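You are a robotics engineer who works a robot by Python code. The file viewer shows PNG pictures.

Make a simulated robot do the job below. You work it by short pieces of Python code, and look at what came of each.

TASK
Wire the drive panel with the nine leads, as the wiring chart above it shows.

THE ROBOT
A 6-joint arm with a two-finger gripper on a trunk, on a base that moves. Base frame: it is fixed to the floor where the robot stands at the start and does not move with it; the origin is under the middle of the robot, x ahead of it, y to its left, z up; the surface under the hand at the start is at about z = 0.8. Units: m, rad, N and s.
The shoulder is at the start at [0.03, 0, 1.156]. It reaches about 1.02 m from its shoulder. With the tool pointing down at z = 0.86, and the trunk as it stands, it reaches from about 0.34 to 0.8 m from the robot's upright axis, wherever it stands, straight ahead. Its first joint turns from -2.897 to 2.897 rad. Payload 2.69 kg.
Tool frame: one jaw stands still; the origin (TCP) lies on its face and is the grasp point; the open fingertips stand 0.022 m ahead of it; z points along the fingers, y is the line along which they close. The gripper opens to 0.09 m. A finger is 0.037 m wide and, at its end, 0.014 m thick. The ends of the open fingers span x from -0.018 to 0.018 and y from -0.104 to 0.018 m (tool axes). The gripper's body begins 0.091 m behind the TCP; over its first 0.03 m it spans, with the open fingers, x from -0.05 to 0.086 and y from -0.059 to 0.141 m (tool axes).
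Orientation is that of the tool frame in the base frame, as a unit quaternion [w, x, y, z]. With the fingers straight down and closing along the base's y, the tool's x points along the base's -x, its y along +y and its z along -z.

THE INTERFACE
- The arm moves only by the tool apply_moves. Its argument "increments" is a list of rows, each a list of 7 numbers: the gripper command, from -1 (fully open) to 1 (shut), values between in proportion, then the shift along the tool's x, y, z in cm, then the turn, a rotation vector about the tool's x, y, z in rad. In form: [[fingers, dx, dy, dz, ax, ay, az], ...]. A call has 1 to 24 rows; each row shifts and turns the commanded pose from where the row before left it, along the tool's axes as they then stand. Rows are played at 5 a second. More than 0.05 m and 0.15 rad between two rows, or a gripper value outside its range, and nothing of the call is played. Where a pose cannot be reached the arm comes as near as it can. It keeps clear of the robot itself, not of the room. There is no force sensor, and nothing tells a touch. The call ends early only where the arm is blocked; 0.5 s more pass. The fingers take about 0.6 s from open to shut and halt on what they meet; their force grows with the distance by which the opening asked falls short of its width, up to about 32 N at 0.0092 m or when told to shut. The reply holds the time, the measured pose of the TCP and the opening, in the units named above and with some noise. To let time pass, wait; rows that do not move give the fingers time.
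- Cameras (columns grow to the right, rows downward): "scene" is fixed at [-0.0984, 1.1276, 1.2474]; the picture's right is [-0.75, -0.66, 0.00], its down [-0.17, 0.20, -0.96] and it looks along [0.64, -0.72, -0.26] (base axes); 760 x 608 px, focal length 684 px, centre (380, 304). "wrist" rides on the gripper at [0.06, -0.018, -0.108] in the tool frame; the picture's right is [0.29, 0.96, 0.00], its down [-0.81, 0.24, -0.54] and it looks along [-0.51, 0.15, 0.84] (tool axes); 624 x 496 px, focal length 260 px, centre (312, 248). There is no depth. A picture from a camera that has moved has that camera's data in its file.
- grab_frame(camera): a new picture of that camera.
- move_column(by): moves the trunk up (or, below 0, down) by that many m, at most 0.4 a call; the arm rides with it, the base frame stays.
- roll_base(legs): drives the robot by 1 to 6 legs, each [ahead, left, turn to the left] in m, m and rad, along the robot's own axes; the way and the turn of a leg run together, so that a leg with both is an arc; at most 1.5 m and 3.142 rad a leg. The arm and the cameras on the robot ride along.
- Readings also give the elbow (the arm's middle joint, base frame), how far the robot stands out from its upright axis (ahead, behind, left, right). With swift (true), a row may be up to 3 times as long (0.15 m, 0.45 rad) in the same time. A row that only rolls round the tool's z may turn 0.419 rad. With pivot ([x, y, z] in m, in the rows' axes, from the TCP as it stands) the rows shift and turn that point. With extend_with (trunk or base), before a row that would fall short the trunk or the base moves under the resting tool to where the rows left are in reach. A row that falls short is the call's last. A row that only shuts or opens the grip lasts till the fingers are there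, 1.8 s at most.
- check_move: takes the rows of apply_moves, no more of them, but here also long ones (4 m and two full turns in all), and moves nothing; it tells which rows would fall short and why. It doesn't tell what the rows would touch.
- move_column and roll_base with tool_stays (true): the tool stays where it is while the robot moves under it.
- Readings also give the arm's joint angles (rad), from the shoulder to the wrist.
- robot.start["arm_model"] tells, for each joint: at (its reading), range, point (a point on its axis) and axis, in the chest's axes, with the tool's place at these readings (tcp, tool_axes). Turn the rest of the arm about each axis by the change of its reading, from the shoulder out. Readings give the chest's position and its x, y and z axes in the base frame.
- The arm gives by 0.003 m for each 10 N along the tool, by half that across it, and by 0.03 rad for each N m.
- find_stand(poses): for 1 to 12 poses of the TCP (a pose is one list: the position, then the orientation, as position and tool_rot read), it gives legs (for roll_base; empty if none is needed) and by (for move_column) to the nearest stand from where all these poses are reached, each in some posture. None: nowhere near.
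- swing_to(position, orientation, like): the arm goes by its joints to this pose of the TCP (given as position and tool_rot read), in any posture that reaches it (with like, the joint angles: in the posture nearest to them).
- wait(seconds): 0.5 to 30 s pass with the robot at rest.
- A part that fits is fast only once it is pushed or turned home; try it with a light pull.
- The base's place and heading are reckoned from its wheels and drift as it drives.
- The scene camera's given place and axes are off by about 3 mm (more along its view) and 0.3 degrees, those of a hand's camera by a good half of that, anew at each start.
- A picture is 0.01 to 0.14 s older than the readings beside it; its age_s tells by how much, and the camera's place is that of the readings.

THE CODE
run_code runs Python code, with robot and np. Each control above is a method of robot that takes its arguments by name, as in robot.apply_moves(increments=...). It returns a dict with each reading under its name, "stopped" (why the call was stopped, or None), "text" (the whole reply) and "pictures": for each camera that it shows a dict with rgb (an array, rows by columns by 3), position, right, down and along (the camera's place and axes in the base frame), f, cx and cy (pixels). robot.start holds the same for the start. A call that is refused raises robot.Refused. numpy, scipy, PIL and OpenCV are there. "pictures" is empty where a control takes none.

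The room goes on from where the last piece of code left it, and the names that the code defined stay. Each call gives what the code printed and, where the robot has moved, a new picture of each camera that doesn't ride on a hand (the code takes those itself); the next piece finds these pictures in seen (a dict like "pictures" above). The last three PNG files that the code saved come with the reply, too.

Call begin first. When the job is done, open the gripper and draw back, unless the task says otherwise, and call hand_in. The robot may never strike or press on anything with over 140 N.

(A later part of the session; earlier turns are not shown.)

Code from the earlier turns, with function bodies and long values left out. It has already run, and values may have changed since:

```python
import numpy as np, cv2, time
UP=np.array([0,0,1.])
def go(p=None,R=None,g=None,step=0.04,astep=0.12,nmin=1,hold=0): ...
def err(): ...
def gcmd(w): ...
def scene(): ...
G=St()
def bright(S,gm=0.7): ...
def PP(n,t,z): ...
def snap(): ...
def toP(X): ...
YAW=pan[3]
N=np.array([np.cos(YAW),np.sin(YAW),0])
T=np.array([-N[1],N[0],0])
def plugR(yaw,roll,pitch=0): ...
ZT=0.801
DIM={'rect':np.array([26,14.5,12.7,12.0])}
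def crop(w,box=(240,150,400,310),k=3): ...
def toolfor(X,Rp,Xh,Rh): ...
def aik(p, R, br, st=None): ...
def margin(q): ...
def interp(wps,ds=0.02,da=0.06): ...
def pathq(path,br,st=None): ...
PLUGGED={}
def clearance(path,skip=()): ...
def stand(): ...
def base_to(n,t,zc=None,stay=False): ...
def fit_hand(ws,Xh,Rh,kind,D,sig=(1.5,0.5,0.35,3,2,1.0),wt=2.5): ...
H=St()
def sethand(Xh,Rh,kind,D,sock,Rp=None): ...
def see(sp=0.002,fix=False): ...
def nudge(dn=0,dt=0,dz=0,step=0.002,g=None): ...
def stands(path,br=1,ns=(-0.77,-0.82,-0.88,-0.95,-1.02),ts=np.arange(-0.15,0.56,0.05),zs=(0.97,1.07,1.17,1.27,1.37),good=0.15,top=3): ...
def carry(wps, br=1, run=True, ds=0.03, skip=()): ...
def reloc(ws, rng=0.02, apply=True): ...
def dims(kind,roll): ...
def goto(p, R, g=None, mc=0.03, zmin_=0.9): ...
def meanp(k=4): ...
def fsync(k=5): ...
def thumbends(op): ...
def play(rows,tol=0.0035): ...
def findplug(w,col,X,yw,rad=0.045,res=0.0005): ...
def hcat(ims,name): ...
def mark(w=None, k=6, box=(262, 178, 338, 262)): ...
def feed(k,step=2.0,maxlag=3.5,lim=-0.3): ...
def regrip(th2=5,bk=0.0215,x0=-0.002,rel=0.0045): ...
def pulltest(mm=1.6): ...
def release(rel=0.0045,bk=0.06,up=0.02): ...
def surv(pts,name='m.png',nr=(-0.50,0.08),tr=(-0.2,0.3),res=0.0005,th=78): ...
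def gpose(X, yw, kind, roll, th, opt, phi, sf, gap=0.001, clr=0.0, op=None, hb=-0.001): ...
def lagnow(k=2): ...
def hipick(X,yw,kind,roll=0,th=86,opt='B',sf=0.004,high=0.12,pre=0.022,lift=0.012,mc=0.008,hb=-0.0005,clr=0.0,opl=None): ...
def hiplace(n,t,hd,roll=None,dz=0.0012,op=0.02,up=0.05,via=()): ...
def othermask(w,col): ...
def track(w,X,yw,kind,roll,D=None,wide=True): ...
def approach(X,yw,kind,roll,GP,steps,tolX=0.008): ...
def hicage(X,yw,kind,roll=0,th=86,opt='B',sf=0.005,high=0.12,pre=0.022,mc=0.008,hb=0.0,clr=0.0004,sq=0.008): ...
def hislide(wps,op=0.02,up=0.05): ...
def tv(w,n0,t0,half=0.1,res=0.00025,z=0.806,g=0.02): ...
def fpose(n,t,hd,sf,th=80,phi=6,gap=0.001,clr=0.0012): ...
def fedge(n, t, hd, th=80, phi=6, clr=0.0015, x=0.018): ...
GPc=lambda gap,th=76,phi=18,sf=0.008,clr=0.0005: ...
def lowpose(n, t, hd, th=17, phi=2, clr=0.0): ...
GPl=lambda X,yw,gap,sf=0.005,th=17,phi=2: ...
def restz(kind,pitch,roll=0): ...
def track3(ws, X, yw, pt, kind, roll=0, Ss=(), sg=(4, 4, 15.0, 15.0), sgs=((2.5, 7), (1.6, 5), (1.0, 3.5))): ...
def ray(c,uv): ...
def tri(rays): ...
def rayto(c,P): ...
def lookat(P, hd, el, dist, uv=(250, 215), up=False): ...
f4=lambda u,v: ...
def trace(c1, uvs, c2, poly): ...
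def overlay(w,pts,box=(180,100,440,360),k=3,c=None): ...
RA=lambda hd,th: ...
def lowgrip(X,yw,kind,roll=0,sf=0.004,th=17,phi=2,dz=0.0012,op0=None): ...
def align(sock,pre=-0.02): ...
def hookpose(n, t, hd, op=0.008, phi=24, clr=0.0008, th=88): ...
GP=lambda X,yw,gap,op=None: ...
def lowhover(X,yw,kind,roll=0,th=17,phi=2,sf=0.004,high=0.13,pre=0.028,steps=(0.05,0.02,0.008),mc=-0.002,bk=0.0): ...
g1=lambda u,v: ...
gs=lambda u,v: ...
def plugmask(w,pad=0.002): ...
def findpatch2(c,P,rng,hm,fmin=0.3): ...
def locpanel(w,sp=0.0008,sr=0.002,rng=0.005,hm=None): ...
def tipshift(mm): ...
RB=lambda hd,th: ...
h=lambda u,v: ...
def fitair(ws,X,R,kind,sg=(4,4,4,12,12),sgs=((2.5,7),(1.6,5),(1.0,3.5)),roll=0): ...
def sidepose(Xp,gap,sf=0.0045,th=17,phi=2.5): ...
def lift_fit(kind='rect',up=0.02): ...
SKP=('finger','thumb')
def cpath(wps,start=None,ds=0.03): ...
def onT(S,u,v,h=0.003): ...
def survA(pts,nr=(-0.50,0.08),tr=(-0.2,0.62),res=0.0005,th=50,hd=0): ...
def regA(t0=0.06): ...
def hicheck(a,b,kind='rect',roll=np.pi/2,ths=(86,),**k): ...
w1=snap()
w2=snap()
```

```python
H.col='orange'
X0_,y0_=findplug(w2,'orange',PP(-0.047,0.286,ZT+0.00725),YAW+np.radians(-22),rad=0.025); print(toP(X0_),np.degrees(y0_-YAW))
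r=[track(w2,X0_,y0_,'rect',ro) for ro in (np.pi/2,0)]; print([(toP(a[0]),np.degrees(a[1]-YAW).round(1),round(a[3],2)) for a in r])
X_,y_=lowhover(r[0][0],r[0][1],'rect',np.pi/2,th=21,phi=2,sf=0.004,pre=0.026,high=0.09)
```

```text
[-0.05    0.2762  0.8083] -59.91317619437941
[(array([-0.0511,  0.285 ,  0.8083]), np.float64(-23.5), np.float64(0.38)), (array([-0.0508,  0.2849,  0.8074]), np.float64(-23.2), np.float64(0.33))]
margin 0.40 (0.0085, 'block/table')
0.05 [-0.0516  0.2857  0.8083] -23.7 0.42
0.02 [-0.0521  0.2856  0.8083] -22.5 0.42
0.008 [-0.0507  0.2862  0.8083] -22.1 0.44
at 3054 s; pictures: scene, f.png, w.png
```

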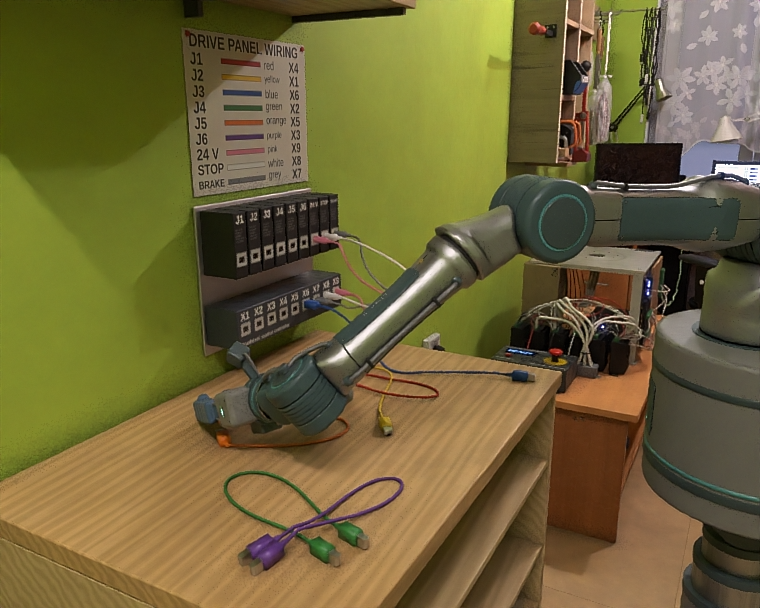

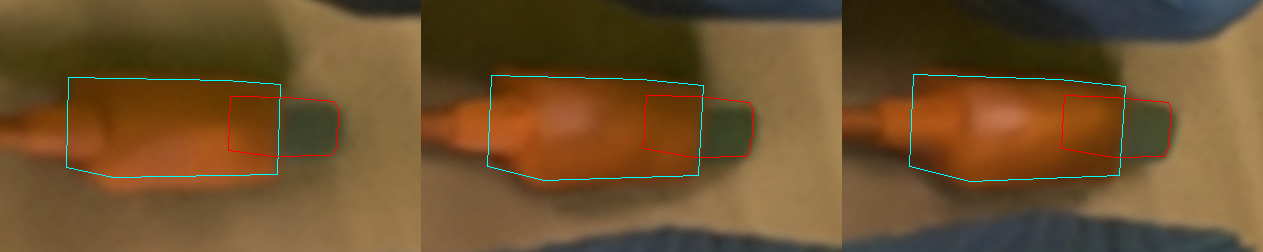

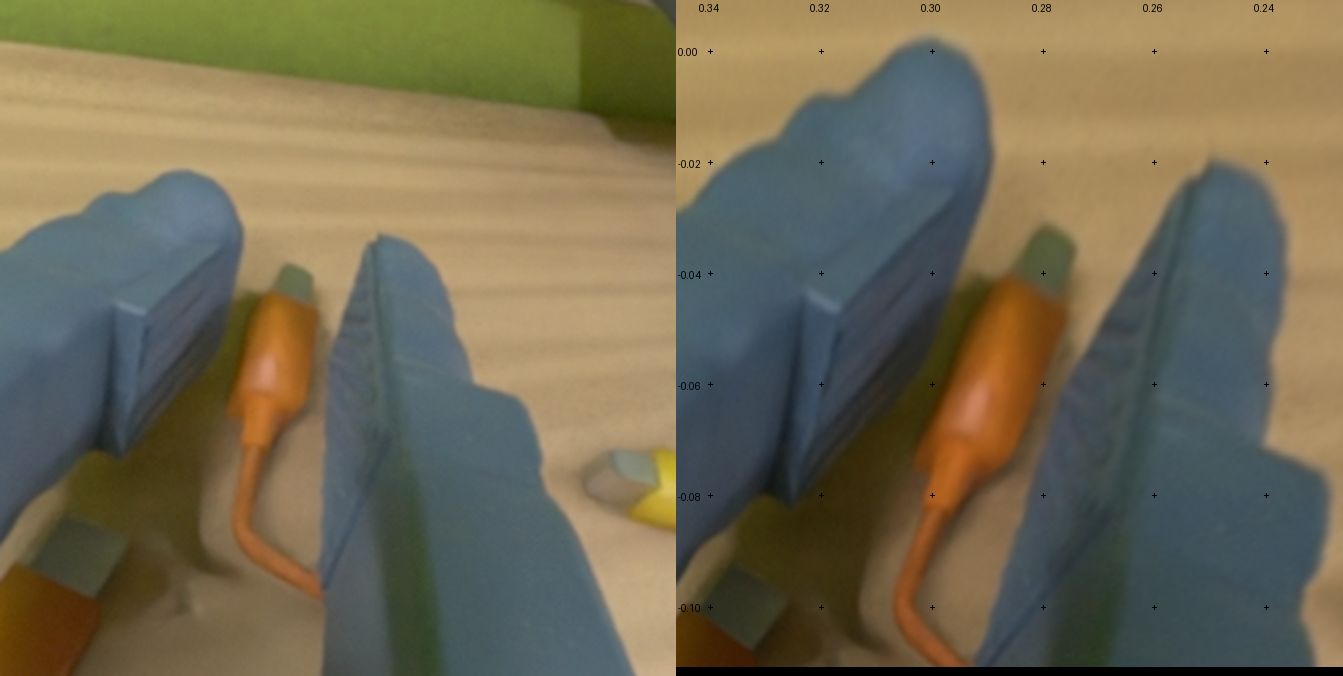

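```python
lowgrip(X_,y_,'rect',np.pi/2,sf=0.004,th=21,dz=0.0015)
lift_fit()
```

```text
lag [-0.6 -1.3 -0.4] at [ 0.3 -0.6  0.5]
[0.0137, 0.0122, 0.0115]
open 0.0115 fit [-0.3  -0.61  0.19 -2.83 -1.77  0.04] [-4.4 -7.  25.4]
at 3063 s; pictures: scene, f.png, w.png
```

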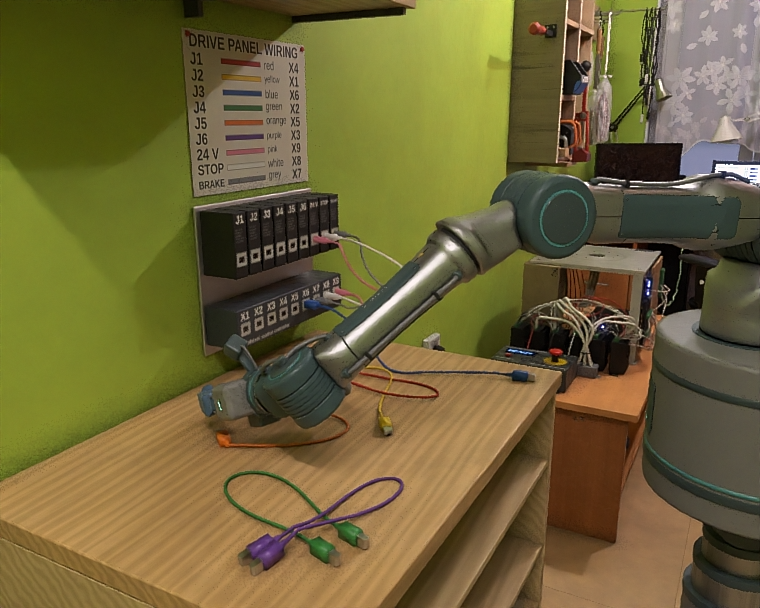

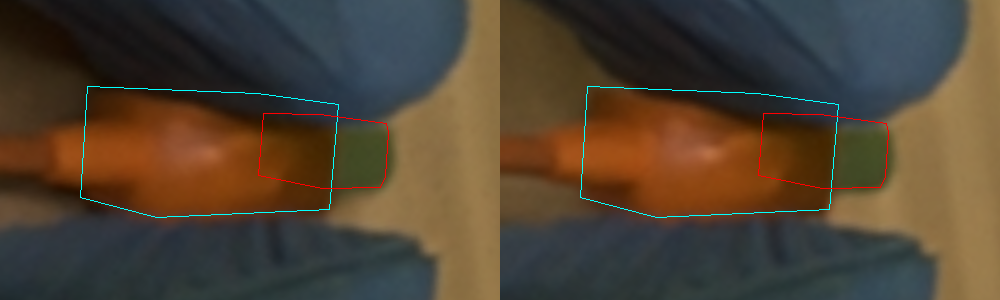

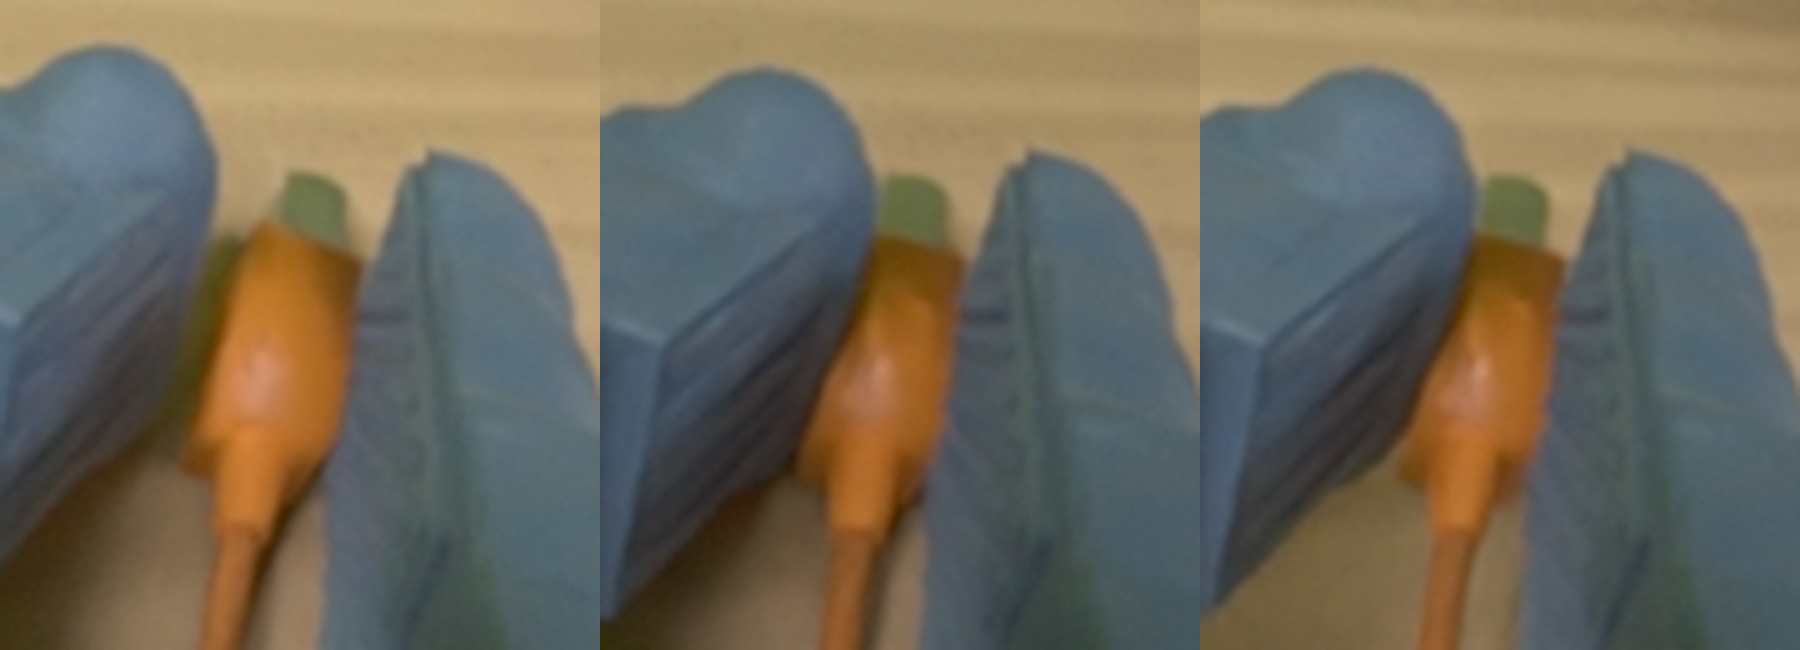

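```python
H.X=np.array([-4.6,-5.8,25.9])/1000; H.R=H.R0.copy()
carry([(-0.06,0.29,0.90,-20,90,0),(-0.10,0.31,1.05,-10,90,0),(-0.10,0.32,1.16,0,90,0)],skip=SKP+('block',),ds=0.014); S1=scene()
carry([(-0.11,0.32,1.24,0,90,0),(-0.17,0.31,1.29,0,90,0)],skip=SKP,ds=0.008); S2=scene()
carry([(-0.25,0.16,1.30,0,90,0)],skip=SKP,ds=0.01)
hcat([crop(S_,(120,60,440,500),2.2) for S_ in (S1,S2)],'s.png'); print(G.open)
P2=cpath([(-0.30,-0.02,1.29,0,0,0),(-0.345,-0.02,1.26,0,0,0),(-0.345,-0.02,1.215,0,0,0),(-0.2,-0.01,1.14,0,0,0),(-0.1,0.0,1.02,0,0,0),(-0.0,0,0.894,0,0,0)])
for st in [(n_,t_,z_) for n_ in (-0.80,-0.85) for t_ in (-0.25,-0.3,-0.35) for z_ in (1.08,1.15)]: print(st,round(pathq(P2,1,st)[0],2))
```

```text
margin 0.44 (0.0429, 'body/table')
margin 0.72 (0.0249, 'cam/shelf')
margin 0.71 (0.0656, 'cam/shelf')
0.0115
(-0.8, -0.25, 1.08) 0.29
(-0.8, -0.25, 1.15) 0.23
(-0.8, -0.3, 1.08) 0.42
(-0.8, -0.3, 1.15) 0.36
(-0.8, -0.35, 1.08) 0.4
(-0.8, -0.35, 1.15) 0.45
(-0.85, -0.25, 1.08) 0.36
(-0.85, -0.25, 1.15) 0.31
(-0.85, -0.3, 1.08) 0.43
(-0.85, -0.3, 1.15) 0.44
(-0.85, -0.35, 1.08) 0.38
(-0.85, -0.35, 1.15) 0.15
at 3079 s; pictures: scene, s.png
```

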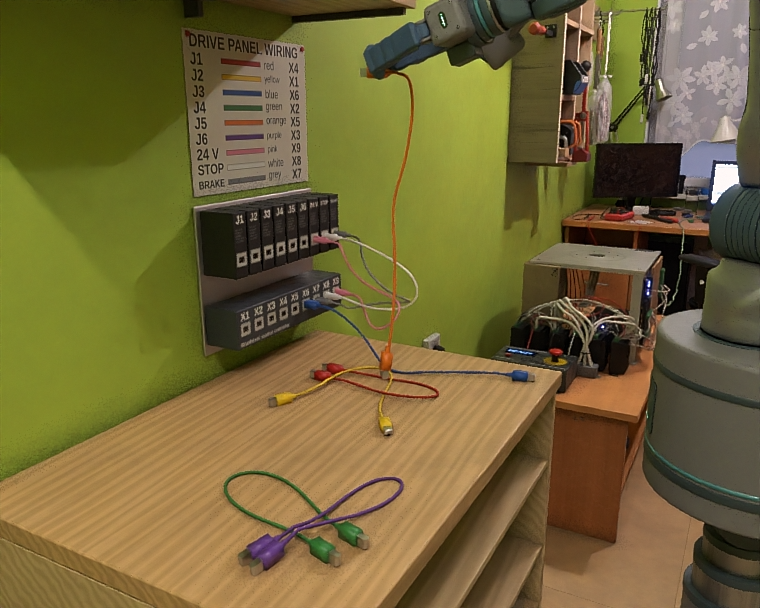

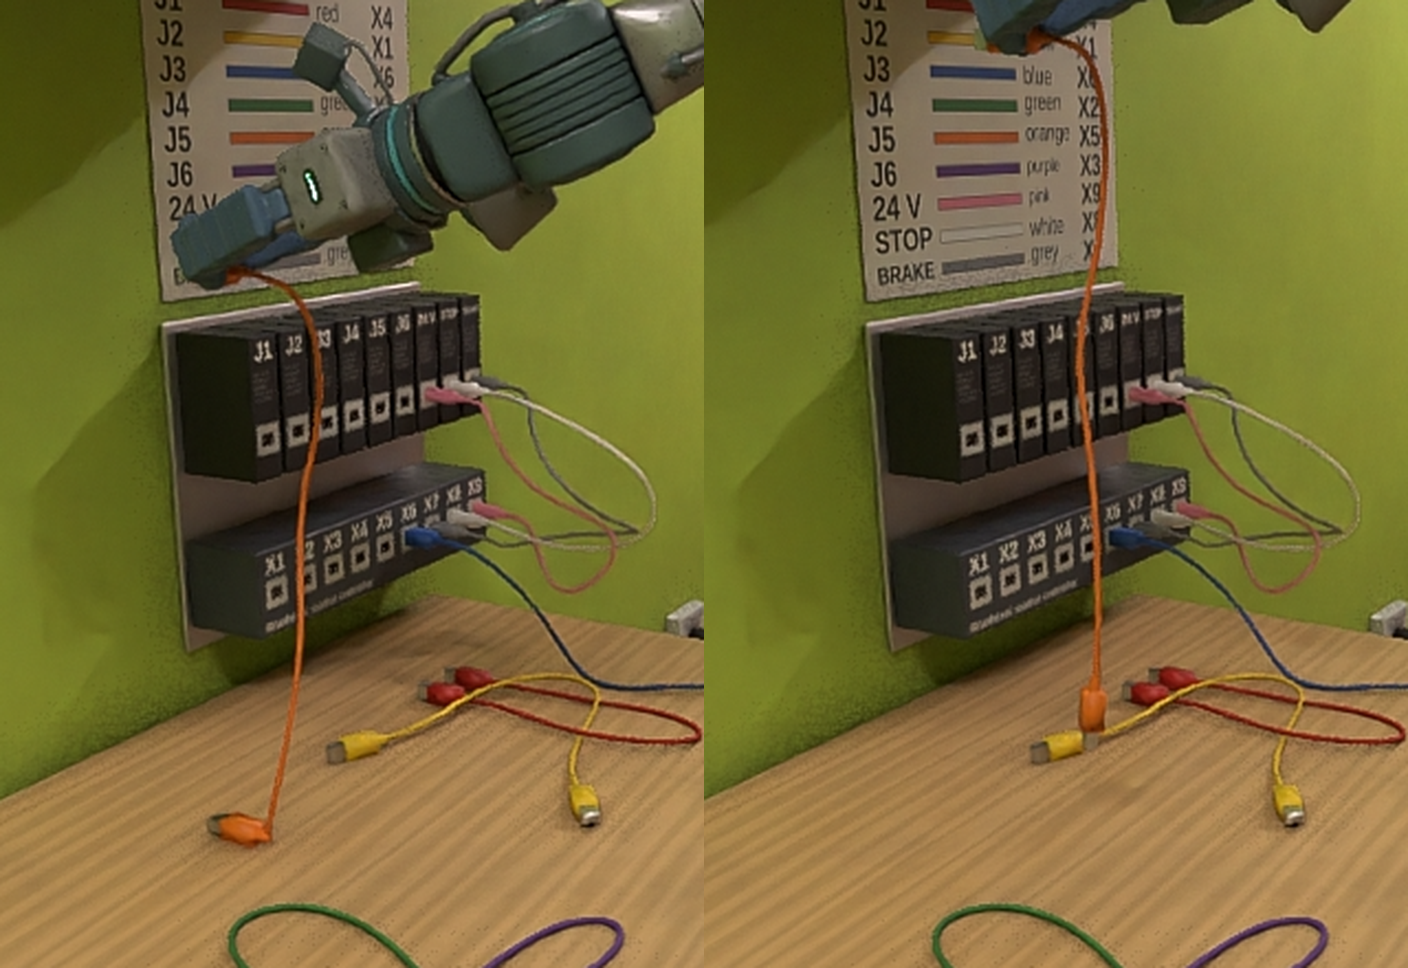

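```python
base_to(-0.81,-0.30,1.11,True); print(stand(),err())
carry([(-0.30,0.0,1.30,0,0,0),(-0.34,-0.01,1.27,0,0,0)],skip=SKP,ds=0.008); robot.wait(seconds=2.5); S1=scene()
carry([(-0.34,-0.01,1.235,0,0,0)],skip=SKP,ds=0.006); S2=scene()
hcat([crop(S_,(380,200,640,440),3) for S_ in (S1,S2)],'s.png'); print(G.open)
```

```text
[-0.8118 -0.2968  1.1087] meas-cmd mm [-4.7 -1.1  1. ] mrad [ 2.1 -4.4 -2.1]
margin 0.48 (0.1451, 'cam/shelf')
margin 0.45 (0.2451, 'block/shelf')
0.0115
at 3099 s; pictures: scene, s.png
```

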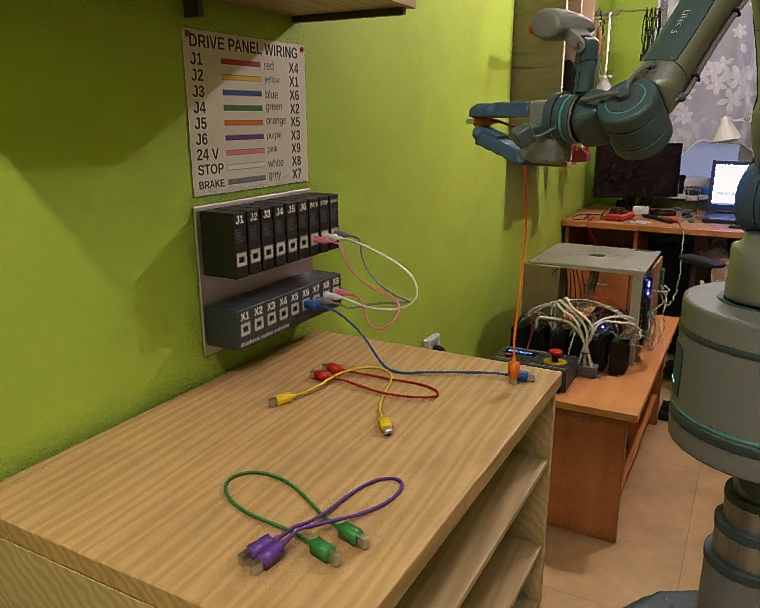

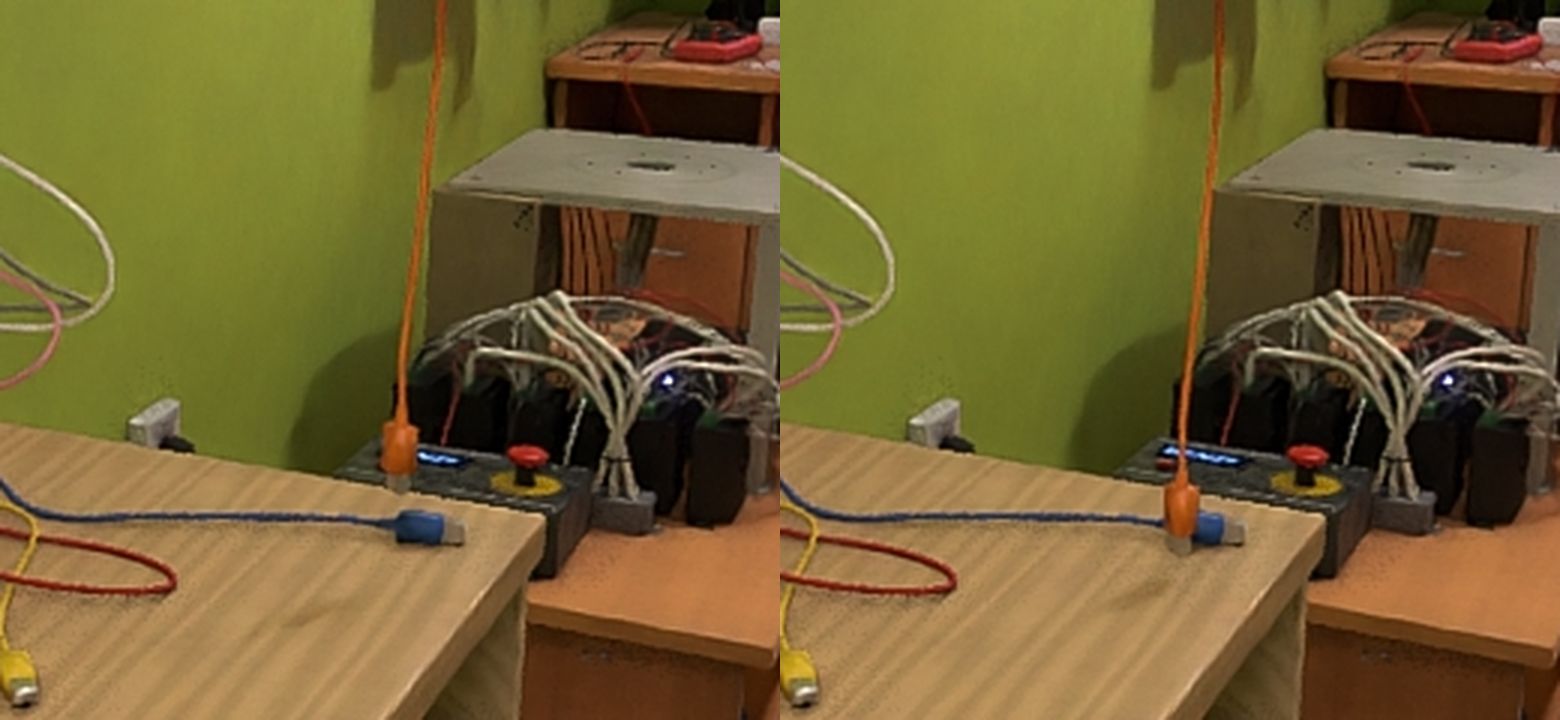

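```python
carry([(-0.34,-0.01,1.218,0,0,0),(-0.31,-0.01,1.208,0,0,0),(-0.25,-0.005,1.18,0,0,0)],skip=SKP,ds=0.006); S1=scene()
carry([(-0.17,0.0,1.10,0,0,0),(-0.12,0.0,1.02,0,0,0)],skip=SKP,ds=0.01); S2=scene(); w1=snap()
carry([(-0.07,0.003,0.95,0,0,0)],skip=SKP,ds=0.01); w2=snap(); reloc([w1,w2])
hcat([crop(S_,(300,200,600,440),3) for S_ in (S1,S2)],'s.png')
Xh,Rh,x,ims=fit_hand([w1,w2],H.X,H.R,'rect',DIM['rect'],sig=(1.5,0.4,0.7,2,1,1.2)); print(x.round(2),(Xh*1000).round(1),(H.X*1000).round(1),(H.X0*1000).round(1)); hcat(ims,'f.png')
```

```text
margin 0.43 (0.1675, 'block/shelf')
margin 0.57 (0.1544, 'block/shelf')
margin 0.65 (0.0856, 'wrist/table')
drift mm [ 1.7 -2.7] mrad 2.2 [15, 15] [ 0.7 -1.3  0.4 -1.1 -0.3 -0.4 -0.7  1.2 -1.2 -2.2  0.5  0.3]
[ 1.23 -1.44  0.46  4.96  0.28 -0.28] [-4.6 -7.2 27.2] [-4.6 -5.8 25.9] [-4.2 -6.  25.6]
at 3116 s; pictures: scene, s.png, f.png
```

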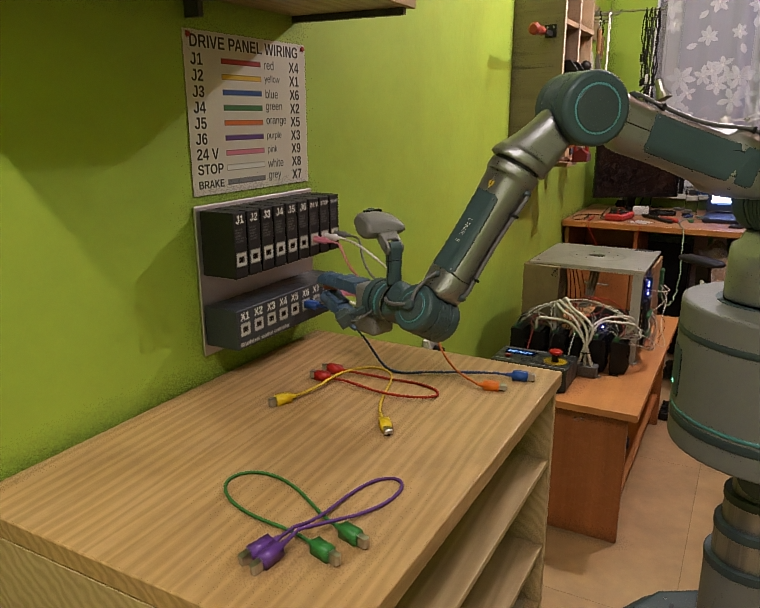

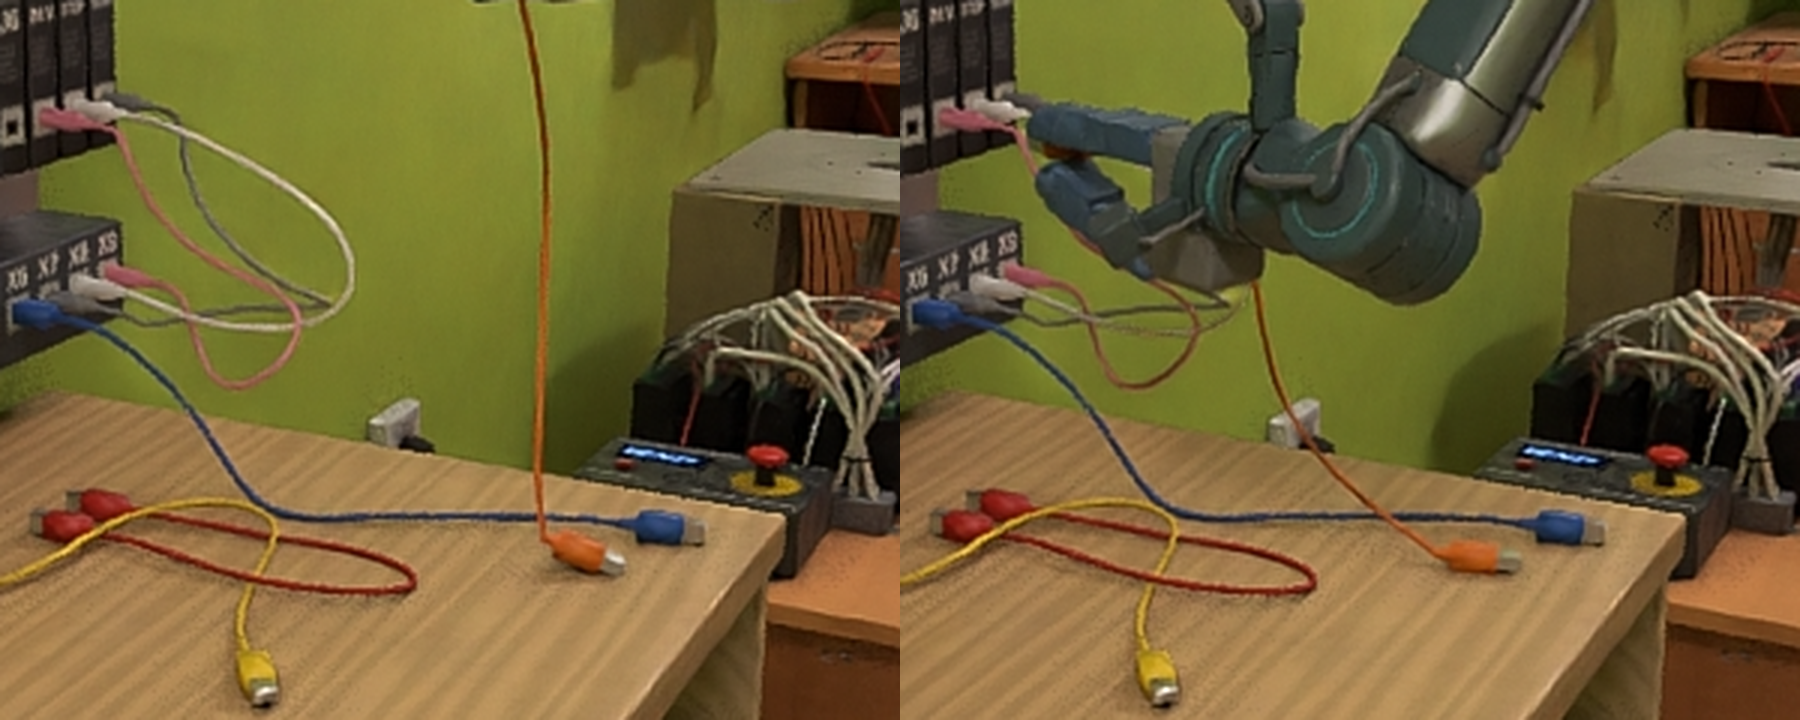

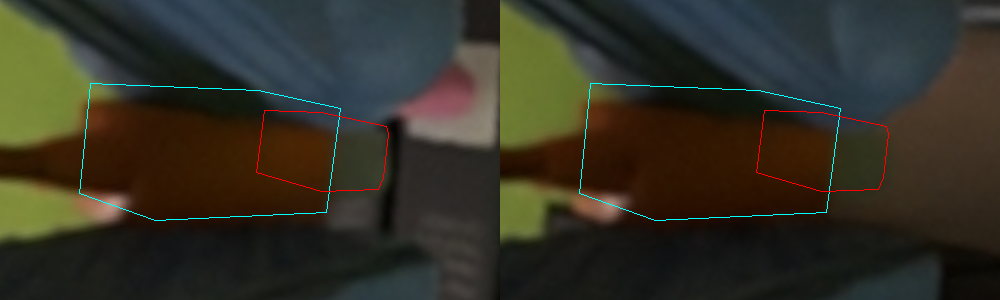

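```python
sethand(np.array([-4.6,-5.7,26.3])/1000,H.R,'rect',DIM['rect'],'X5',plugR(YAW,0)); H.Wd=0.0127
print(see(0.004,True)); align('X5')
```

```text
tip [-59.1   3.1  56.1] lag [-1.9  0.   0. ] rot [4. 0. 6.] k 15 rms 0.08 open 0.0115
tip [-19.6  -0.2   0.9] lag [-1.9  0.5  0.9] rot [3. 0. 6.] k 11 rms 0.09 open 0.0115
3 tip [-7.6  0.3 -0.7] lag [-1.8  1.2  0.3] rot [3. 0. 7.] k 8 rms 0.13 open 0.0115
3 tip [-3.3  0.1 -0.4] lag [-1.9  0.9  0.7] rot [2. 0. 7.] k 8 rms 0.09 open 0.0115
at 3122 s; pictures: scene, w.png
```

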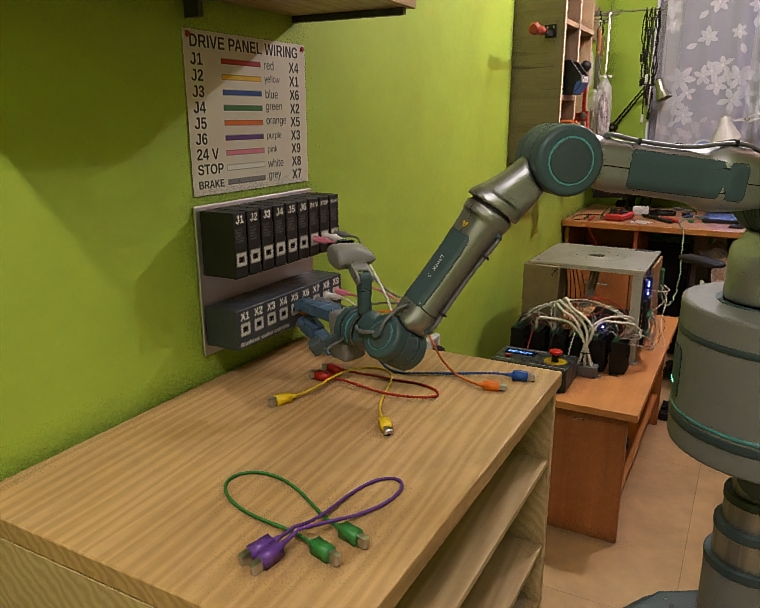

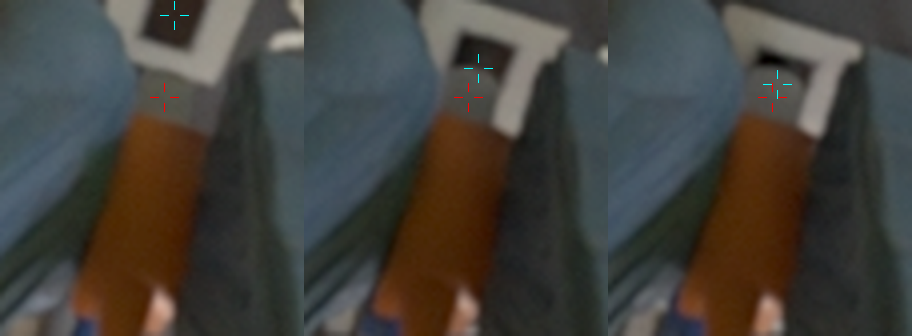

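```python
def drive(th2=8,mind=6.0):
    global ims
    G.push=True; H.lag0=H.lag.copy(); ims=[]; feed(8,lim=-0.2,maxlag=3.8); keep=ims[-2:]
    if H.e[0]<mind: print('STALLED'); hcat(ims[-6:],'w.png'); return False
    nudge((H.lag-H.lag0)[0]+0.8); see(); regrip(th2=th2); keep+=[mark(H.wrel,k=4),mark(k=4)]
    H.lag0=H.lag.copy(); ims=[]; feed(9,1.5,maxlag=7,lim=0.6); hcat(keep+ims[-2:],'w.png'); return H.e[0]>11.3
ok=drive(); print(ok)
```

```text
tip [-1.1  0.4  0.1] lag [-1.7  1.3  1.2] rot [3. 0. 6.] k 8 rms 0.11 open 0.0115 dlag [0.2 0.4 0.5] corner -9.5
tip [0.7 0.2 0.6] lag [-2.   1.   1.7] rot [ 3. -1.  6.] k 8 rms 0.13 open 0.0115 dlag [-0.1  0.1  1. ] corner -7.8
tip [1.8 0.5 0.5] lag [-2.8  1.5  1.6] rot [ 2. -3.  5.] k 8 rms 0.17 open 0.0115 dlag [-0.9  0.6  0.9] corner -6.6
tip [3.1 0.5 0.4] lag [-3.5  1.5  1.4] rot [-0. -5.  3.] k 7 rms 0.08 open 0.0115 dlag [-1.6  0.6  0.6] corner -5.3
tip [5.  0.6 0.4] lag [-3.6  1.6  1.2] rot [-1. -8.  4.] k 7 rms 0.08 open 0.0115 dlag [-1.7  0.7  0.5] corner -3.5
tip [6.3 0.4 0.5] lag [-4.3  1.5  1.3] rot [-2. -8.  2.] k 12 rms 0.12 open 0.0115 dlag [-2.5  0.6  0.6] corner -2.2
tip [7.2 0.4 0.5] lag [-5.3  1.6  1.3] rot [-3. -7. -1.] k 12 rms 0.12 open 0.0115 dlag [-3.5  0.7  0.6] corner -1.2
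tip [9.6 0.4 0.5] lag [-4.9  1.6  1.3] rot [-3. -7.  0.] k 12 rms 0.15 open 0.0115 dlag [-3.   0.6  0.6] corner 1.3
before closing tip [9.9 0.5 1.5] lag [-1.6  0.9  1.8] rot [ 3. -3.  3.] k 11 rms 0.08 open 0.0165
closed 0.0126 0.0116 tip [10.5  0.3  0.8] lag [-1.   0.7  1.1] rot [ 2. -4.  3.] k 11 rms 0.10 open 0.0116 corner -2.9
tip [10.5  0.3  0.8] lag [-2.5  0.8  1.1] rot [ 2. -3.  1.] k 11 rms 0.09 open 0.0116 dlag [-1.5  0.1  0. ] corner -2.9
tip [10.6  0.3  0.8] lag [-3.9  0.8  1.1] rot [ 2. -3.  1.] k 11 rms 0.09 open 0.0116 dlag [-2.9  0.1  0. ] corner -2.9
tip [10.6  0.3  0.8] lag [-5.4  0.9  1.1] rot [ 2. -2. -1.] k 11 rms 0.09 open 0.0116 dlag [-4.4  0.1  0. ] corner -2.8
tip [12.3  0.6  0.7] lag [-5.2  1.1  1.1] rot [ 1. -2.  1.] k 11 rms 0.07 open 0.0116 dlag [-4.2  0.3 -0. ] corner -1.2
tip [12.7  0.6  0.7] lag [-6.3  1.2  1. ] rot [ 1. -2. -1.] k 10 rms 0.06 open 0.0116 dlag [-5.3  0.4 -0.1] corner -0.7
tip [12.8  0.6  0.5] lag [-7.6  1.2  0.9] rot [ 1. -2. -2.] k 10 rms 0.06 open 0.0116 dlag [-6.7  0.4 -0.2] corner -0.6
tip [12.9  0.6  0.5] lag [-9.1  1.2  0.9] rot [ 0.  0. -3.] k 11 rms 0.07 open 0.0116 dlag [-8.1  0.5 -0.2] corner -0.5
True
at 3137 s; pictures: scene, w.png
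```

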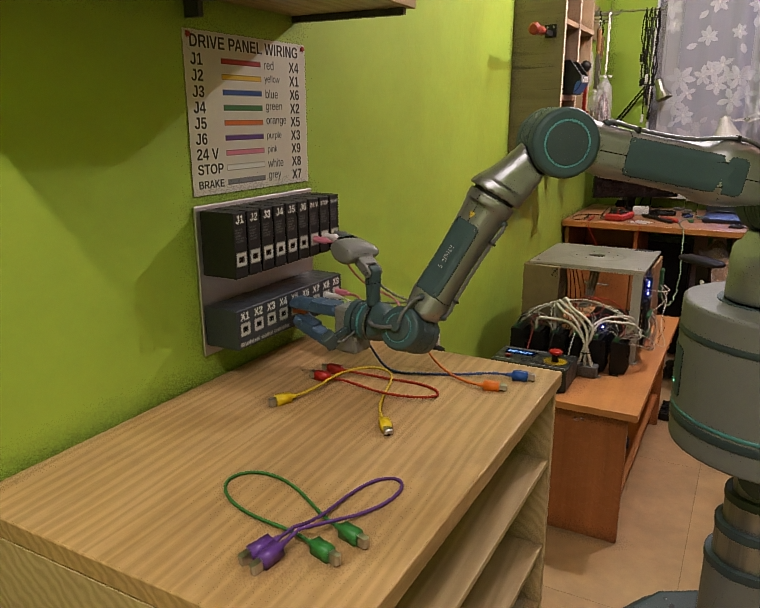

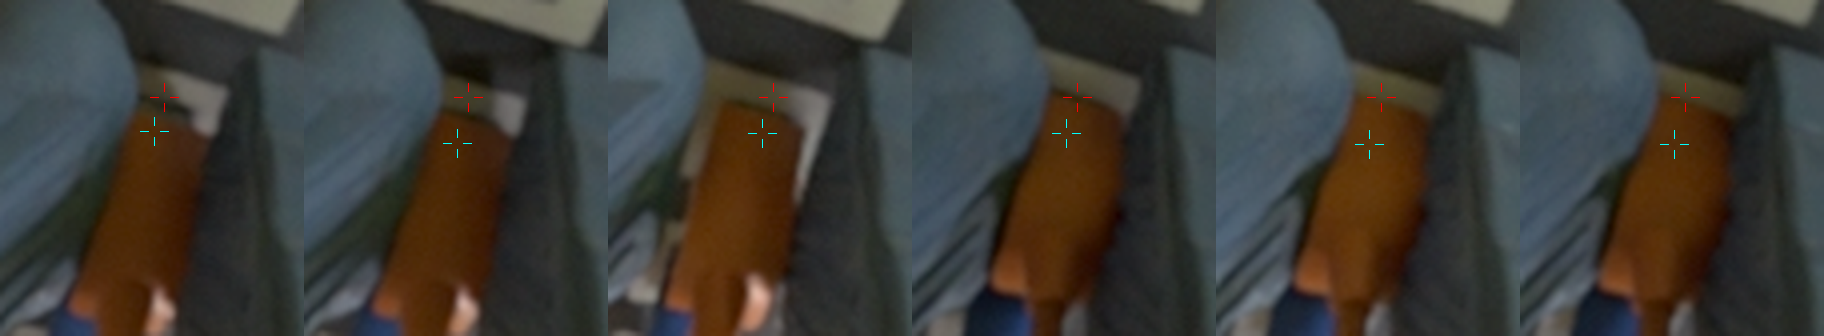

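```python
def releaseV():
    y=G.cR[:,1].copy(); go(g=gcmd(H.Wd+0.0045),hold=3); go(G.cp+y*0.0015); go(G.cp-N*0.02+T*0.004,step=0.008); go(G.cp-N*0.012+T*0.025,step=0.008); H.wend=snap(); G.push=False; PLUGGED[H.sock]=H.col
    go(G.cp-N*0.01+T*0.03+UP*0.01,step=0.01); w=snap()
    hcat([crop(bright(H.wend,0.7),(150,100,450,400),2.6),crop(bright(w,0.7),(150,100,450,400),2.6)],'w.png'); print(PLUGGED, toP(G.cp))
d=pulltest(); print(d)
if d<0.6:
    releaseV(); fsync(); go(G.cp+T*0.04+UP*0.03-N*0.02,step=0.015); go(G.cp+UP*0.10-N*0.04,step=0.02)
    WS=survA(((-0.30,0.0,1.02),(-0.16,0.12,1.0),(-0.25,0.15,1.0)),tr=(-0.2,0.35))
```

```text
home 12.9, unloaded 12.9, pulled 12.9 dlag [ 1.6  0.3 -0.2]
again home 12.7
-0.001153056218196724
{'X8': 'white', 'J8': 'white', 'X7': 'grey', 'J9': 'grey', 'X9': 'pink', 'J7': 'pink', 'X6': 'blue', 'X5': 'orange'} [-0.0658  0.0644  0.9108]
resync [-0.5  0.9  4. ] [-2.7  0.7 -3. ]
at 3156 s; pictures: scene, w.png, m.png
```

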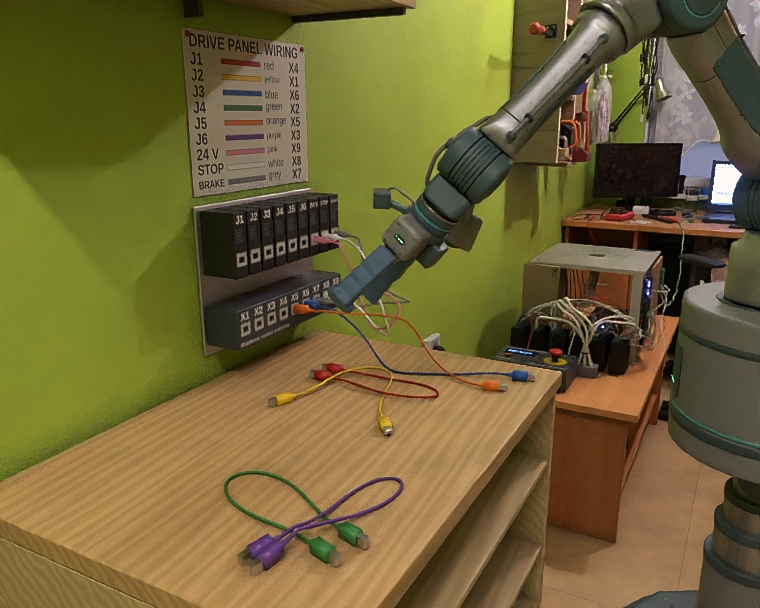

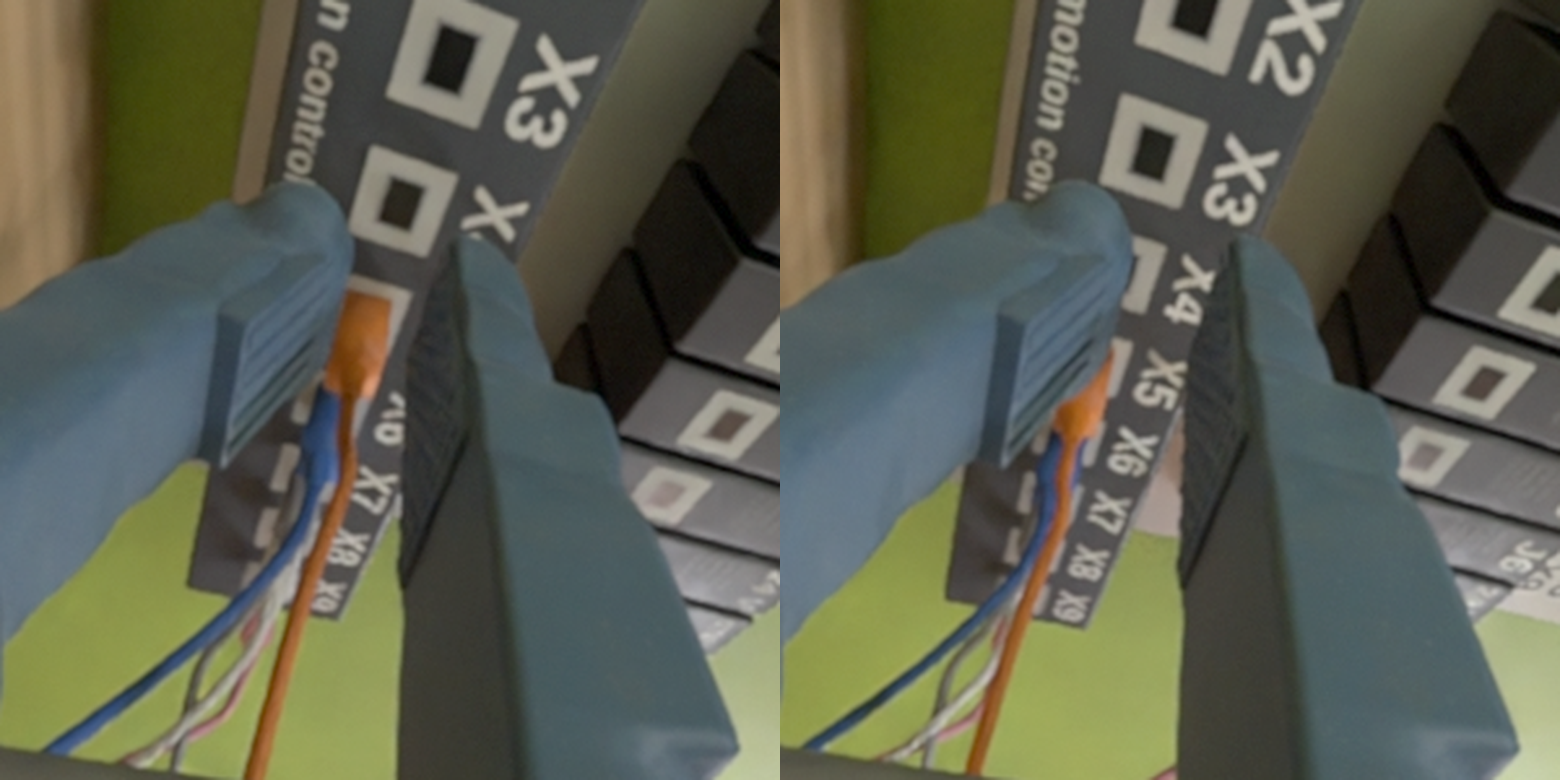

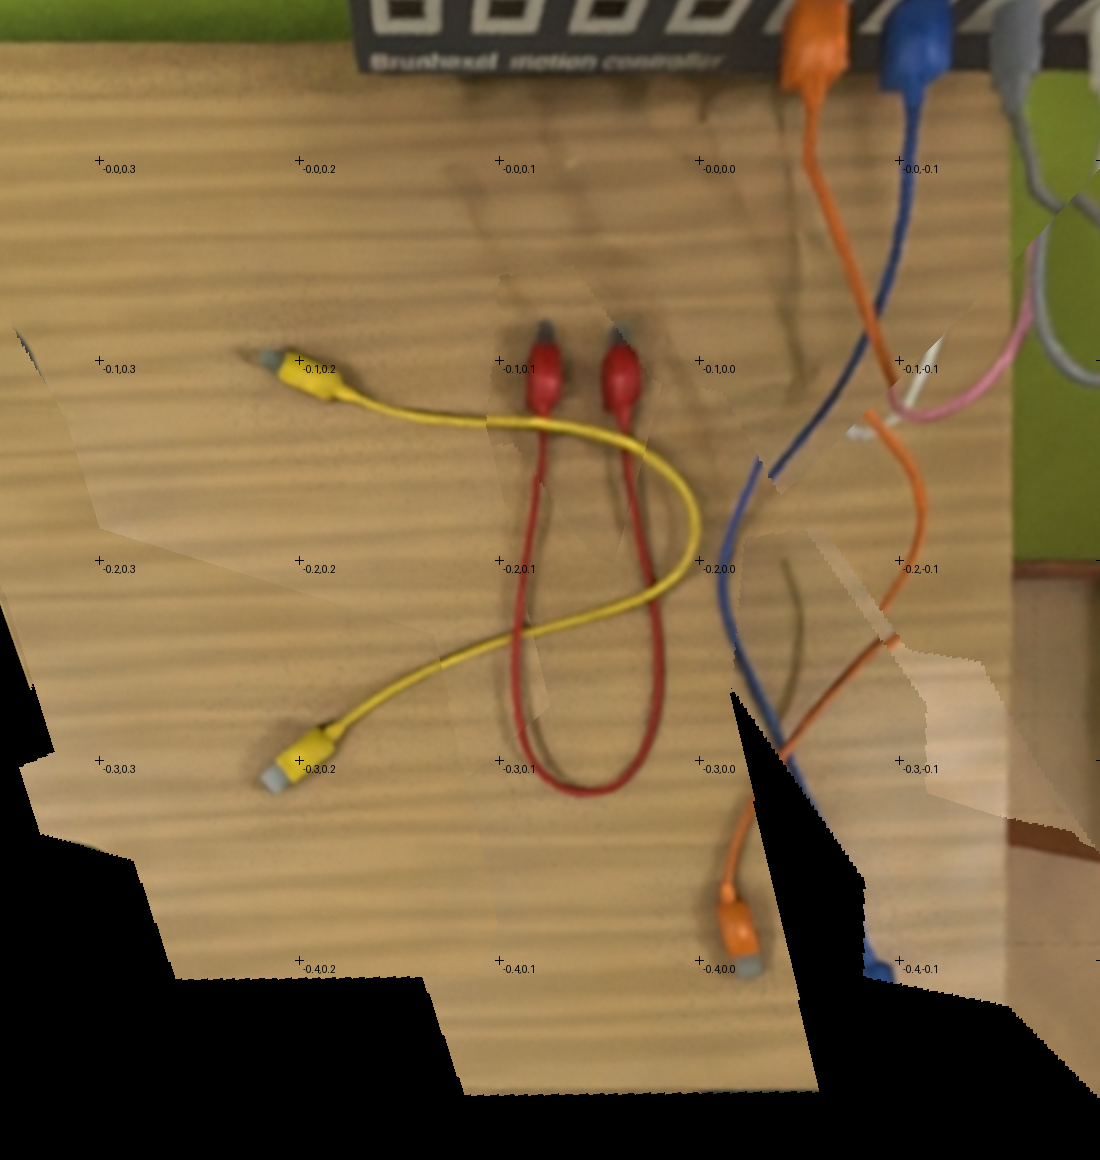

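```python
def hipath(a,wps,opt,roll,th=86,kind='rect'):
    Wd,Hh=dims(kind,roll); X=PP(a[0],a[1],ZT+Hh/2); yw=YAW+np.radians(a[2]); p,R,ph=gpose(X,yw,kind,roll,th,opt,None,0.004,0.001,0.0,Wd,-0.0005)
    Xh=R.T@(X-p); Rh=R.T@plugR(yw,roll)
    pl=interp([(X+UP*0.12,plugR(yw,roll)),(X,plugR(yw,roll))]+[(PP(*w_[:3]),plugR(YAW+np.radians(w_[3]),roll,np.radians(w_[4]))) for w_ in wps],0.03,0.09)
    return [toolfor(X_,R_,Xh,Rh) for X_,R_ in pl]
WY=[(-0.13,0.19,0.88,60,0),(-0.20,0.13,0.98,30,30),(-0.25,0.05,1.10,0,60),(-0.26,0.03,1.2,0,70),(-0.26,0.05,1.33,0,80),(-0.24,0.5,1.33,0,80),(-0.14,0.54,1.28,0,80),(-0.10,0.42,1.1,-20,50),(-0.07,0.32,0.9,-45,10),(-0.05,0.28,0.81,-45,0)]
for opt in 'AB':
  for th in (86,75):
    P=hipath((-0.103,0.208,70),WY,opt,0,th); print(opt,th,clearance(P[:8],SKP),clearance(P[8:],SKP),stands(P,ts=np.arange(-0.35,0.56,0.05),good=0.25))
```

```text
A 86 (0.0023, 'block/panel') (0.0119, 'cam/wall') [(-1.0, (-0.77, 0.05, 1.07)), (-1.0, (-0.77, 0.1, 1.07)), (-1.0, (-0.77, 0.1, 1.17))]
A 75 (0.0022, 'block/panel') (0.0321, 'cam/wall') [(-1.0, (-0.77, 0.05, 1.07)), (-1.0, (-0.77, 0.05, 1.17)), (-1.0, (-0.77, 0.05, 0.97))]
B 86 (-0.0085, 'wrist/panel') (0.009, 'block/wall') [(0.02, (-0.77, 0.5, 1.07)), (0.01, (-0.77, 0.45, 0.97)), (-0.03, (-0.77, 0.45, 1.07))]
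B 75 (0.0097, 'wrist/panel') (0.0251, 'block/wall') [(-1.0, (-0.77, -0.2, 1.07)), (-1.0, (-0.77, -0.2, 1.17)), (-1.0, (-0.82, -0.15, 1.07))]
at 3156 s; pictures: none, as the robot has not moved
```

```python
WY=[(-0.14,0.19,0.86,60,0),(-0.20,0.14,0.93,-25,0),(-0.25,0.05,1.08,-35,25),(-0.27,0.03,1.2,-35,40),(-0.29,0.05,1.32,-35,45),(-0.28,0.5,1.32,-35,45),(-0.16,0.53,1.26,-35,50),(-0.12,0.42,1.1,-40,30),(-0.08,0.32,0.9,-45,5),(-0.07,0.28,0.81,-45,0)]
for th in (72,65):
    P=hipath((-0.103,0.208,70),WY,'B',0,th); print(th,clearance(P[:8],SKP),clearance(P[8:],SKP),stands(P,ts=np.arange(-0.35,0.56,0.05),good=0.25))
    print([round(margin(aik(p,R,1,(-0.78,0.0,1.12))),2) for p,R in P[::4]])
```

```text
72 (0.0158, 'wrist/panel') (0.049, 'block/wall') [(0.3, (-0.77, 0.05, 0.97)), (0.27, (-0.82, 0.1, 0.97)), (0.27, (-0.77, 0.1, 0.97))]
[np.float64(0.86), np.float64(0.9), np.float64(0.72), np.float64(0.52), np.float64(0.32), np.float64(0.14), np.float64(0.03), np.float64(0.11), np.float64(0.16), np.float64(0.14), np.float64(0.26), np.float64(0.41), np.float64(0.62), np.float64(0.76), np.float64(0.63), np.float64(0.6), np.float64(0.59), np.float64(0.95), np.float64(0.73), np.float64(0.51), np.float64(0.35)]
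65 (0.0316, 'wrist/panel') (0.0572, 'block/wall') [(0.25, (-0.77, 0.05, 0.97)), (0.22, (-0.82, 0.1, 0.97)), (0.22, (-0.77, 0.1, 0.97))]
[np.float64(0.95), np.float64(0.82), np.float64(0.63), np.float64(0.41), np.float64(0.21), np.float64(0.0), np.float64(0.01), np.float64(0.24), np.float64(0.12), np.float64(0.1), np.float64(0.21), np.float64(0.37), np.float64(0.59), np.float64(0.68), np.float64(0.57), np.float64(0.6), np.float64(0.58), np.float64(0.87), np.float64(0.82), np.float64(0.6), np.float64(0.42)]
at 3156 s; pictures: none, as the robot has not moved
```

```python
def regB(t0=0.05):
    ws=[]
    for p_,hd in (((-0.30,t0+0.04,1.02),0),((-0.32,t0-0.03,1.04),8)):
        goto(PP(*p_),RB(hd,55),g=-1); ws.append(snap())
    return reloc(ws)
goto(PP(-0.30,-0.10,1.12),RB(0,75),g=-1)
base_to(-0.78,0.06,0.98); print(stand(),toP(G.cp)); regB(0.10)
H.col='yellow'
hipick(PP(-0.103,0.208,ZT+0.00635),YAW+np.radians(70),'rect',0,th=68,opt='B',high=0.10)
```

```text
[-0.7804  0.0527  0.9803] [-0.2721  0.2494  0.9872]
drift mm [0.1 2.7] mrad 0.7 [24, 28] [-0.   0.3  0.1 -0.4 -0.6  0.5  0.  -0.3  0.1  0.9 -0.  -0.5]
phi 12.1 margin 0.70 (-0.0007, 'wrist/panel')
Traceback (most recent call last):
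  File "code383", line 9, in <module>
    hipick(PP(-0.103,0.208,ZT+0.00635),YAW+np.radians(70),'rect',0,th=68,opt='B',high=0.10)
    ~~~~~~^^^^^^^^^^^^^^^^^^^^^^^^^^^^^^^^^^^^^^^^^^^^^^^^^^^^^^^^^^^^^^^^^^^^^^^^^^^^^^^^^
  File "code248", line 16, in hipick
    if cl[0]<mc or m<0.02: raise RuntimeError('not safe')
                           ^^^^^^^^^^^^^^^^^^^^^^^^^^^^^^
RuntimeError: not safe
at 3170 s; pictures: scene
```

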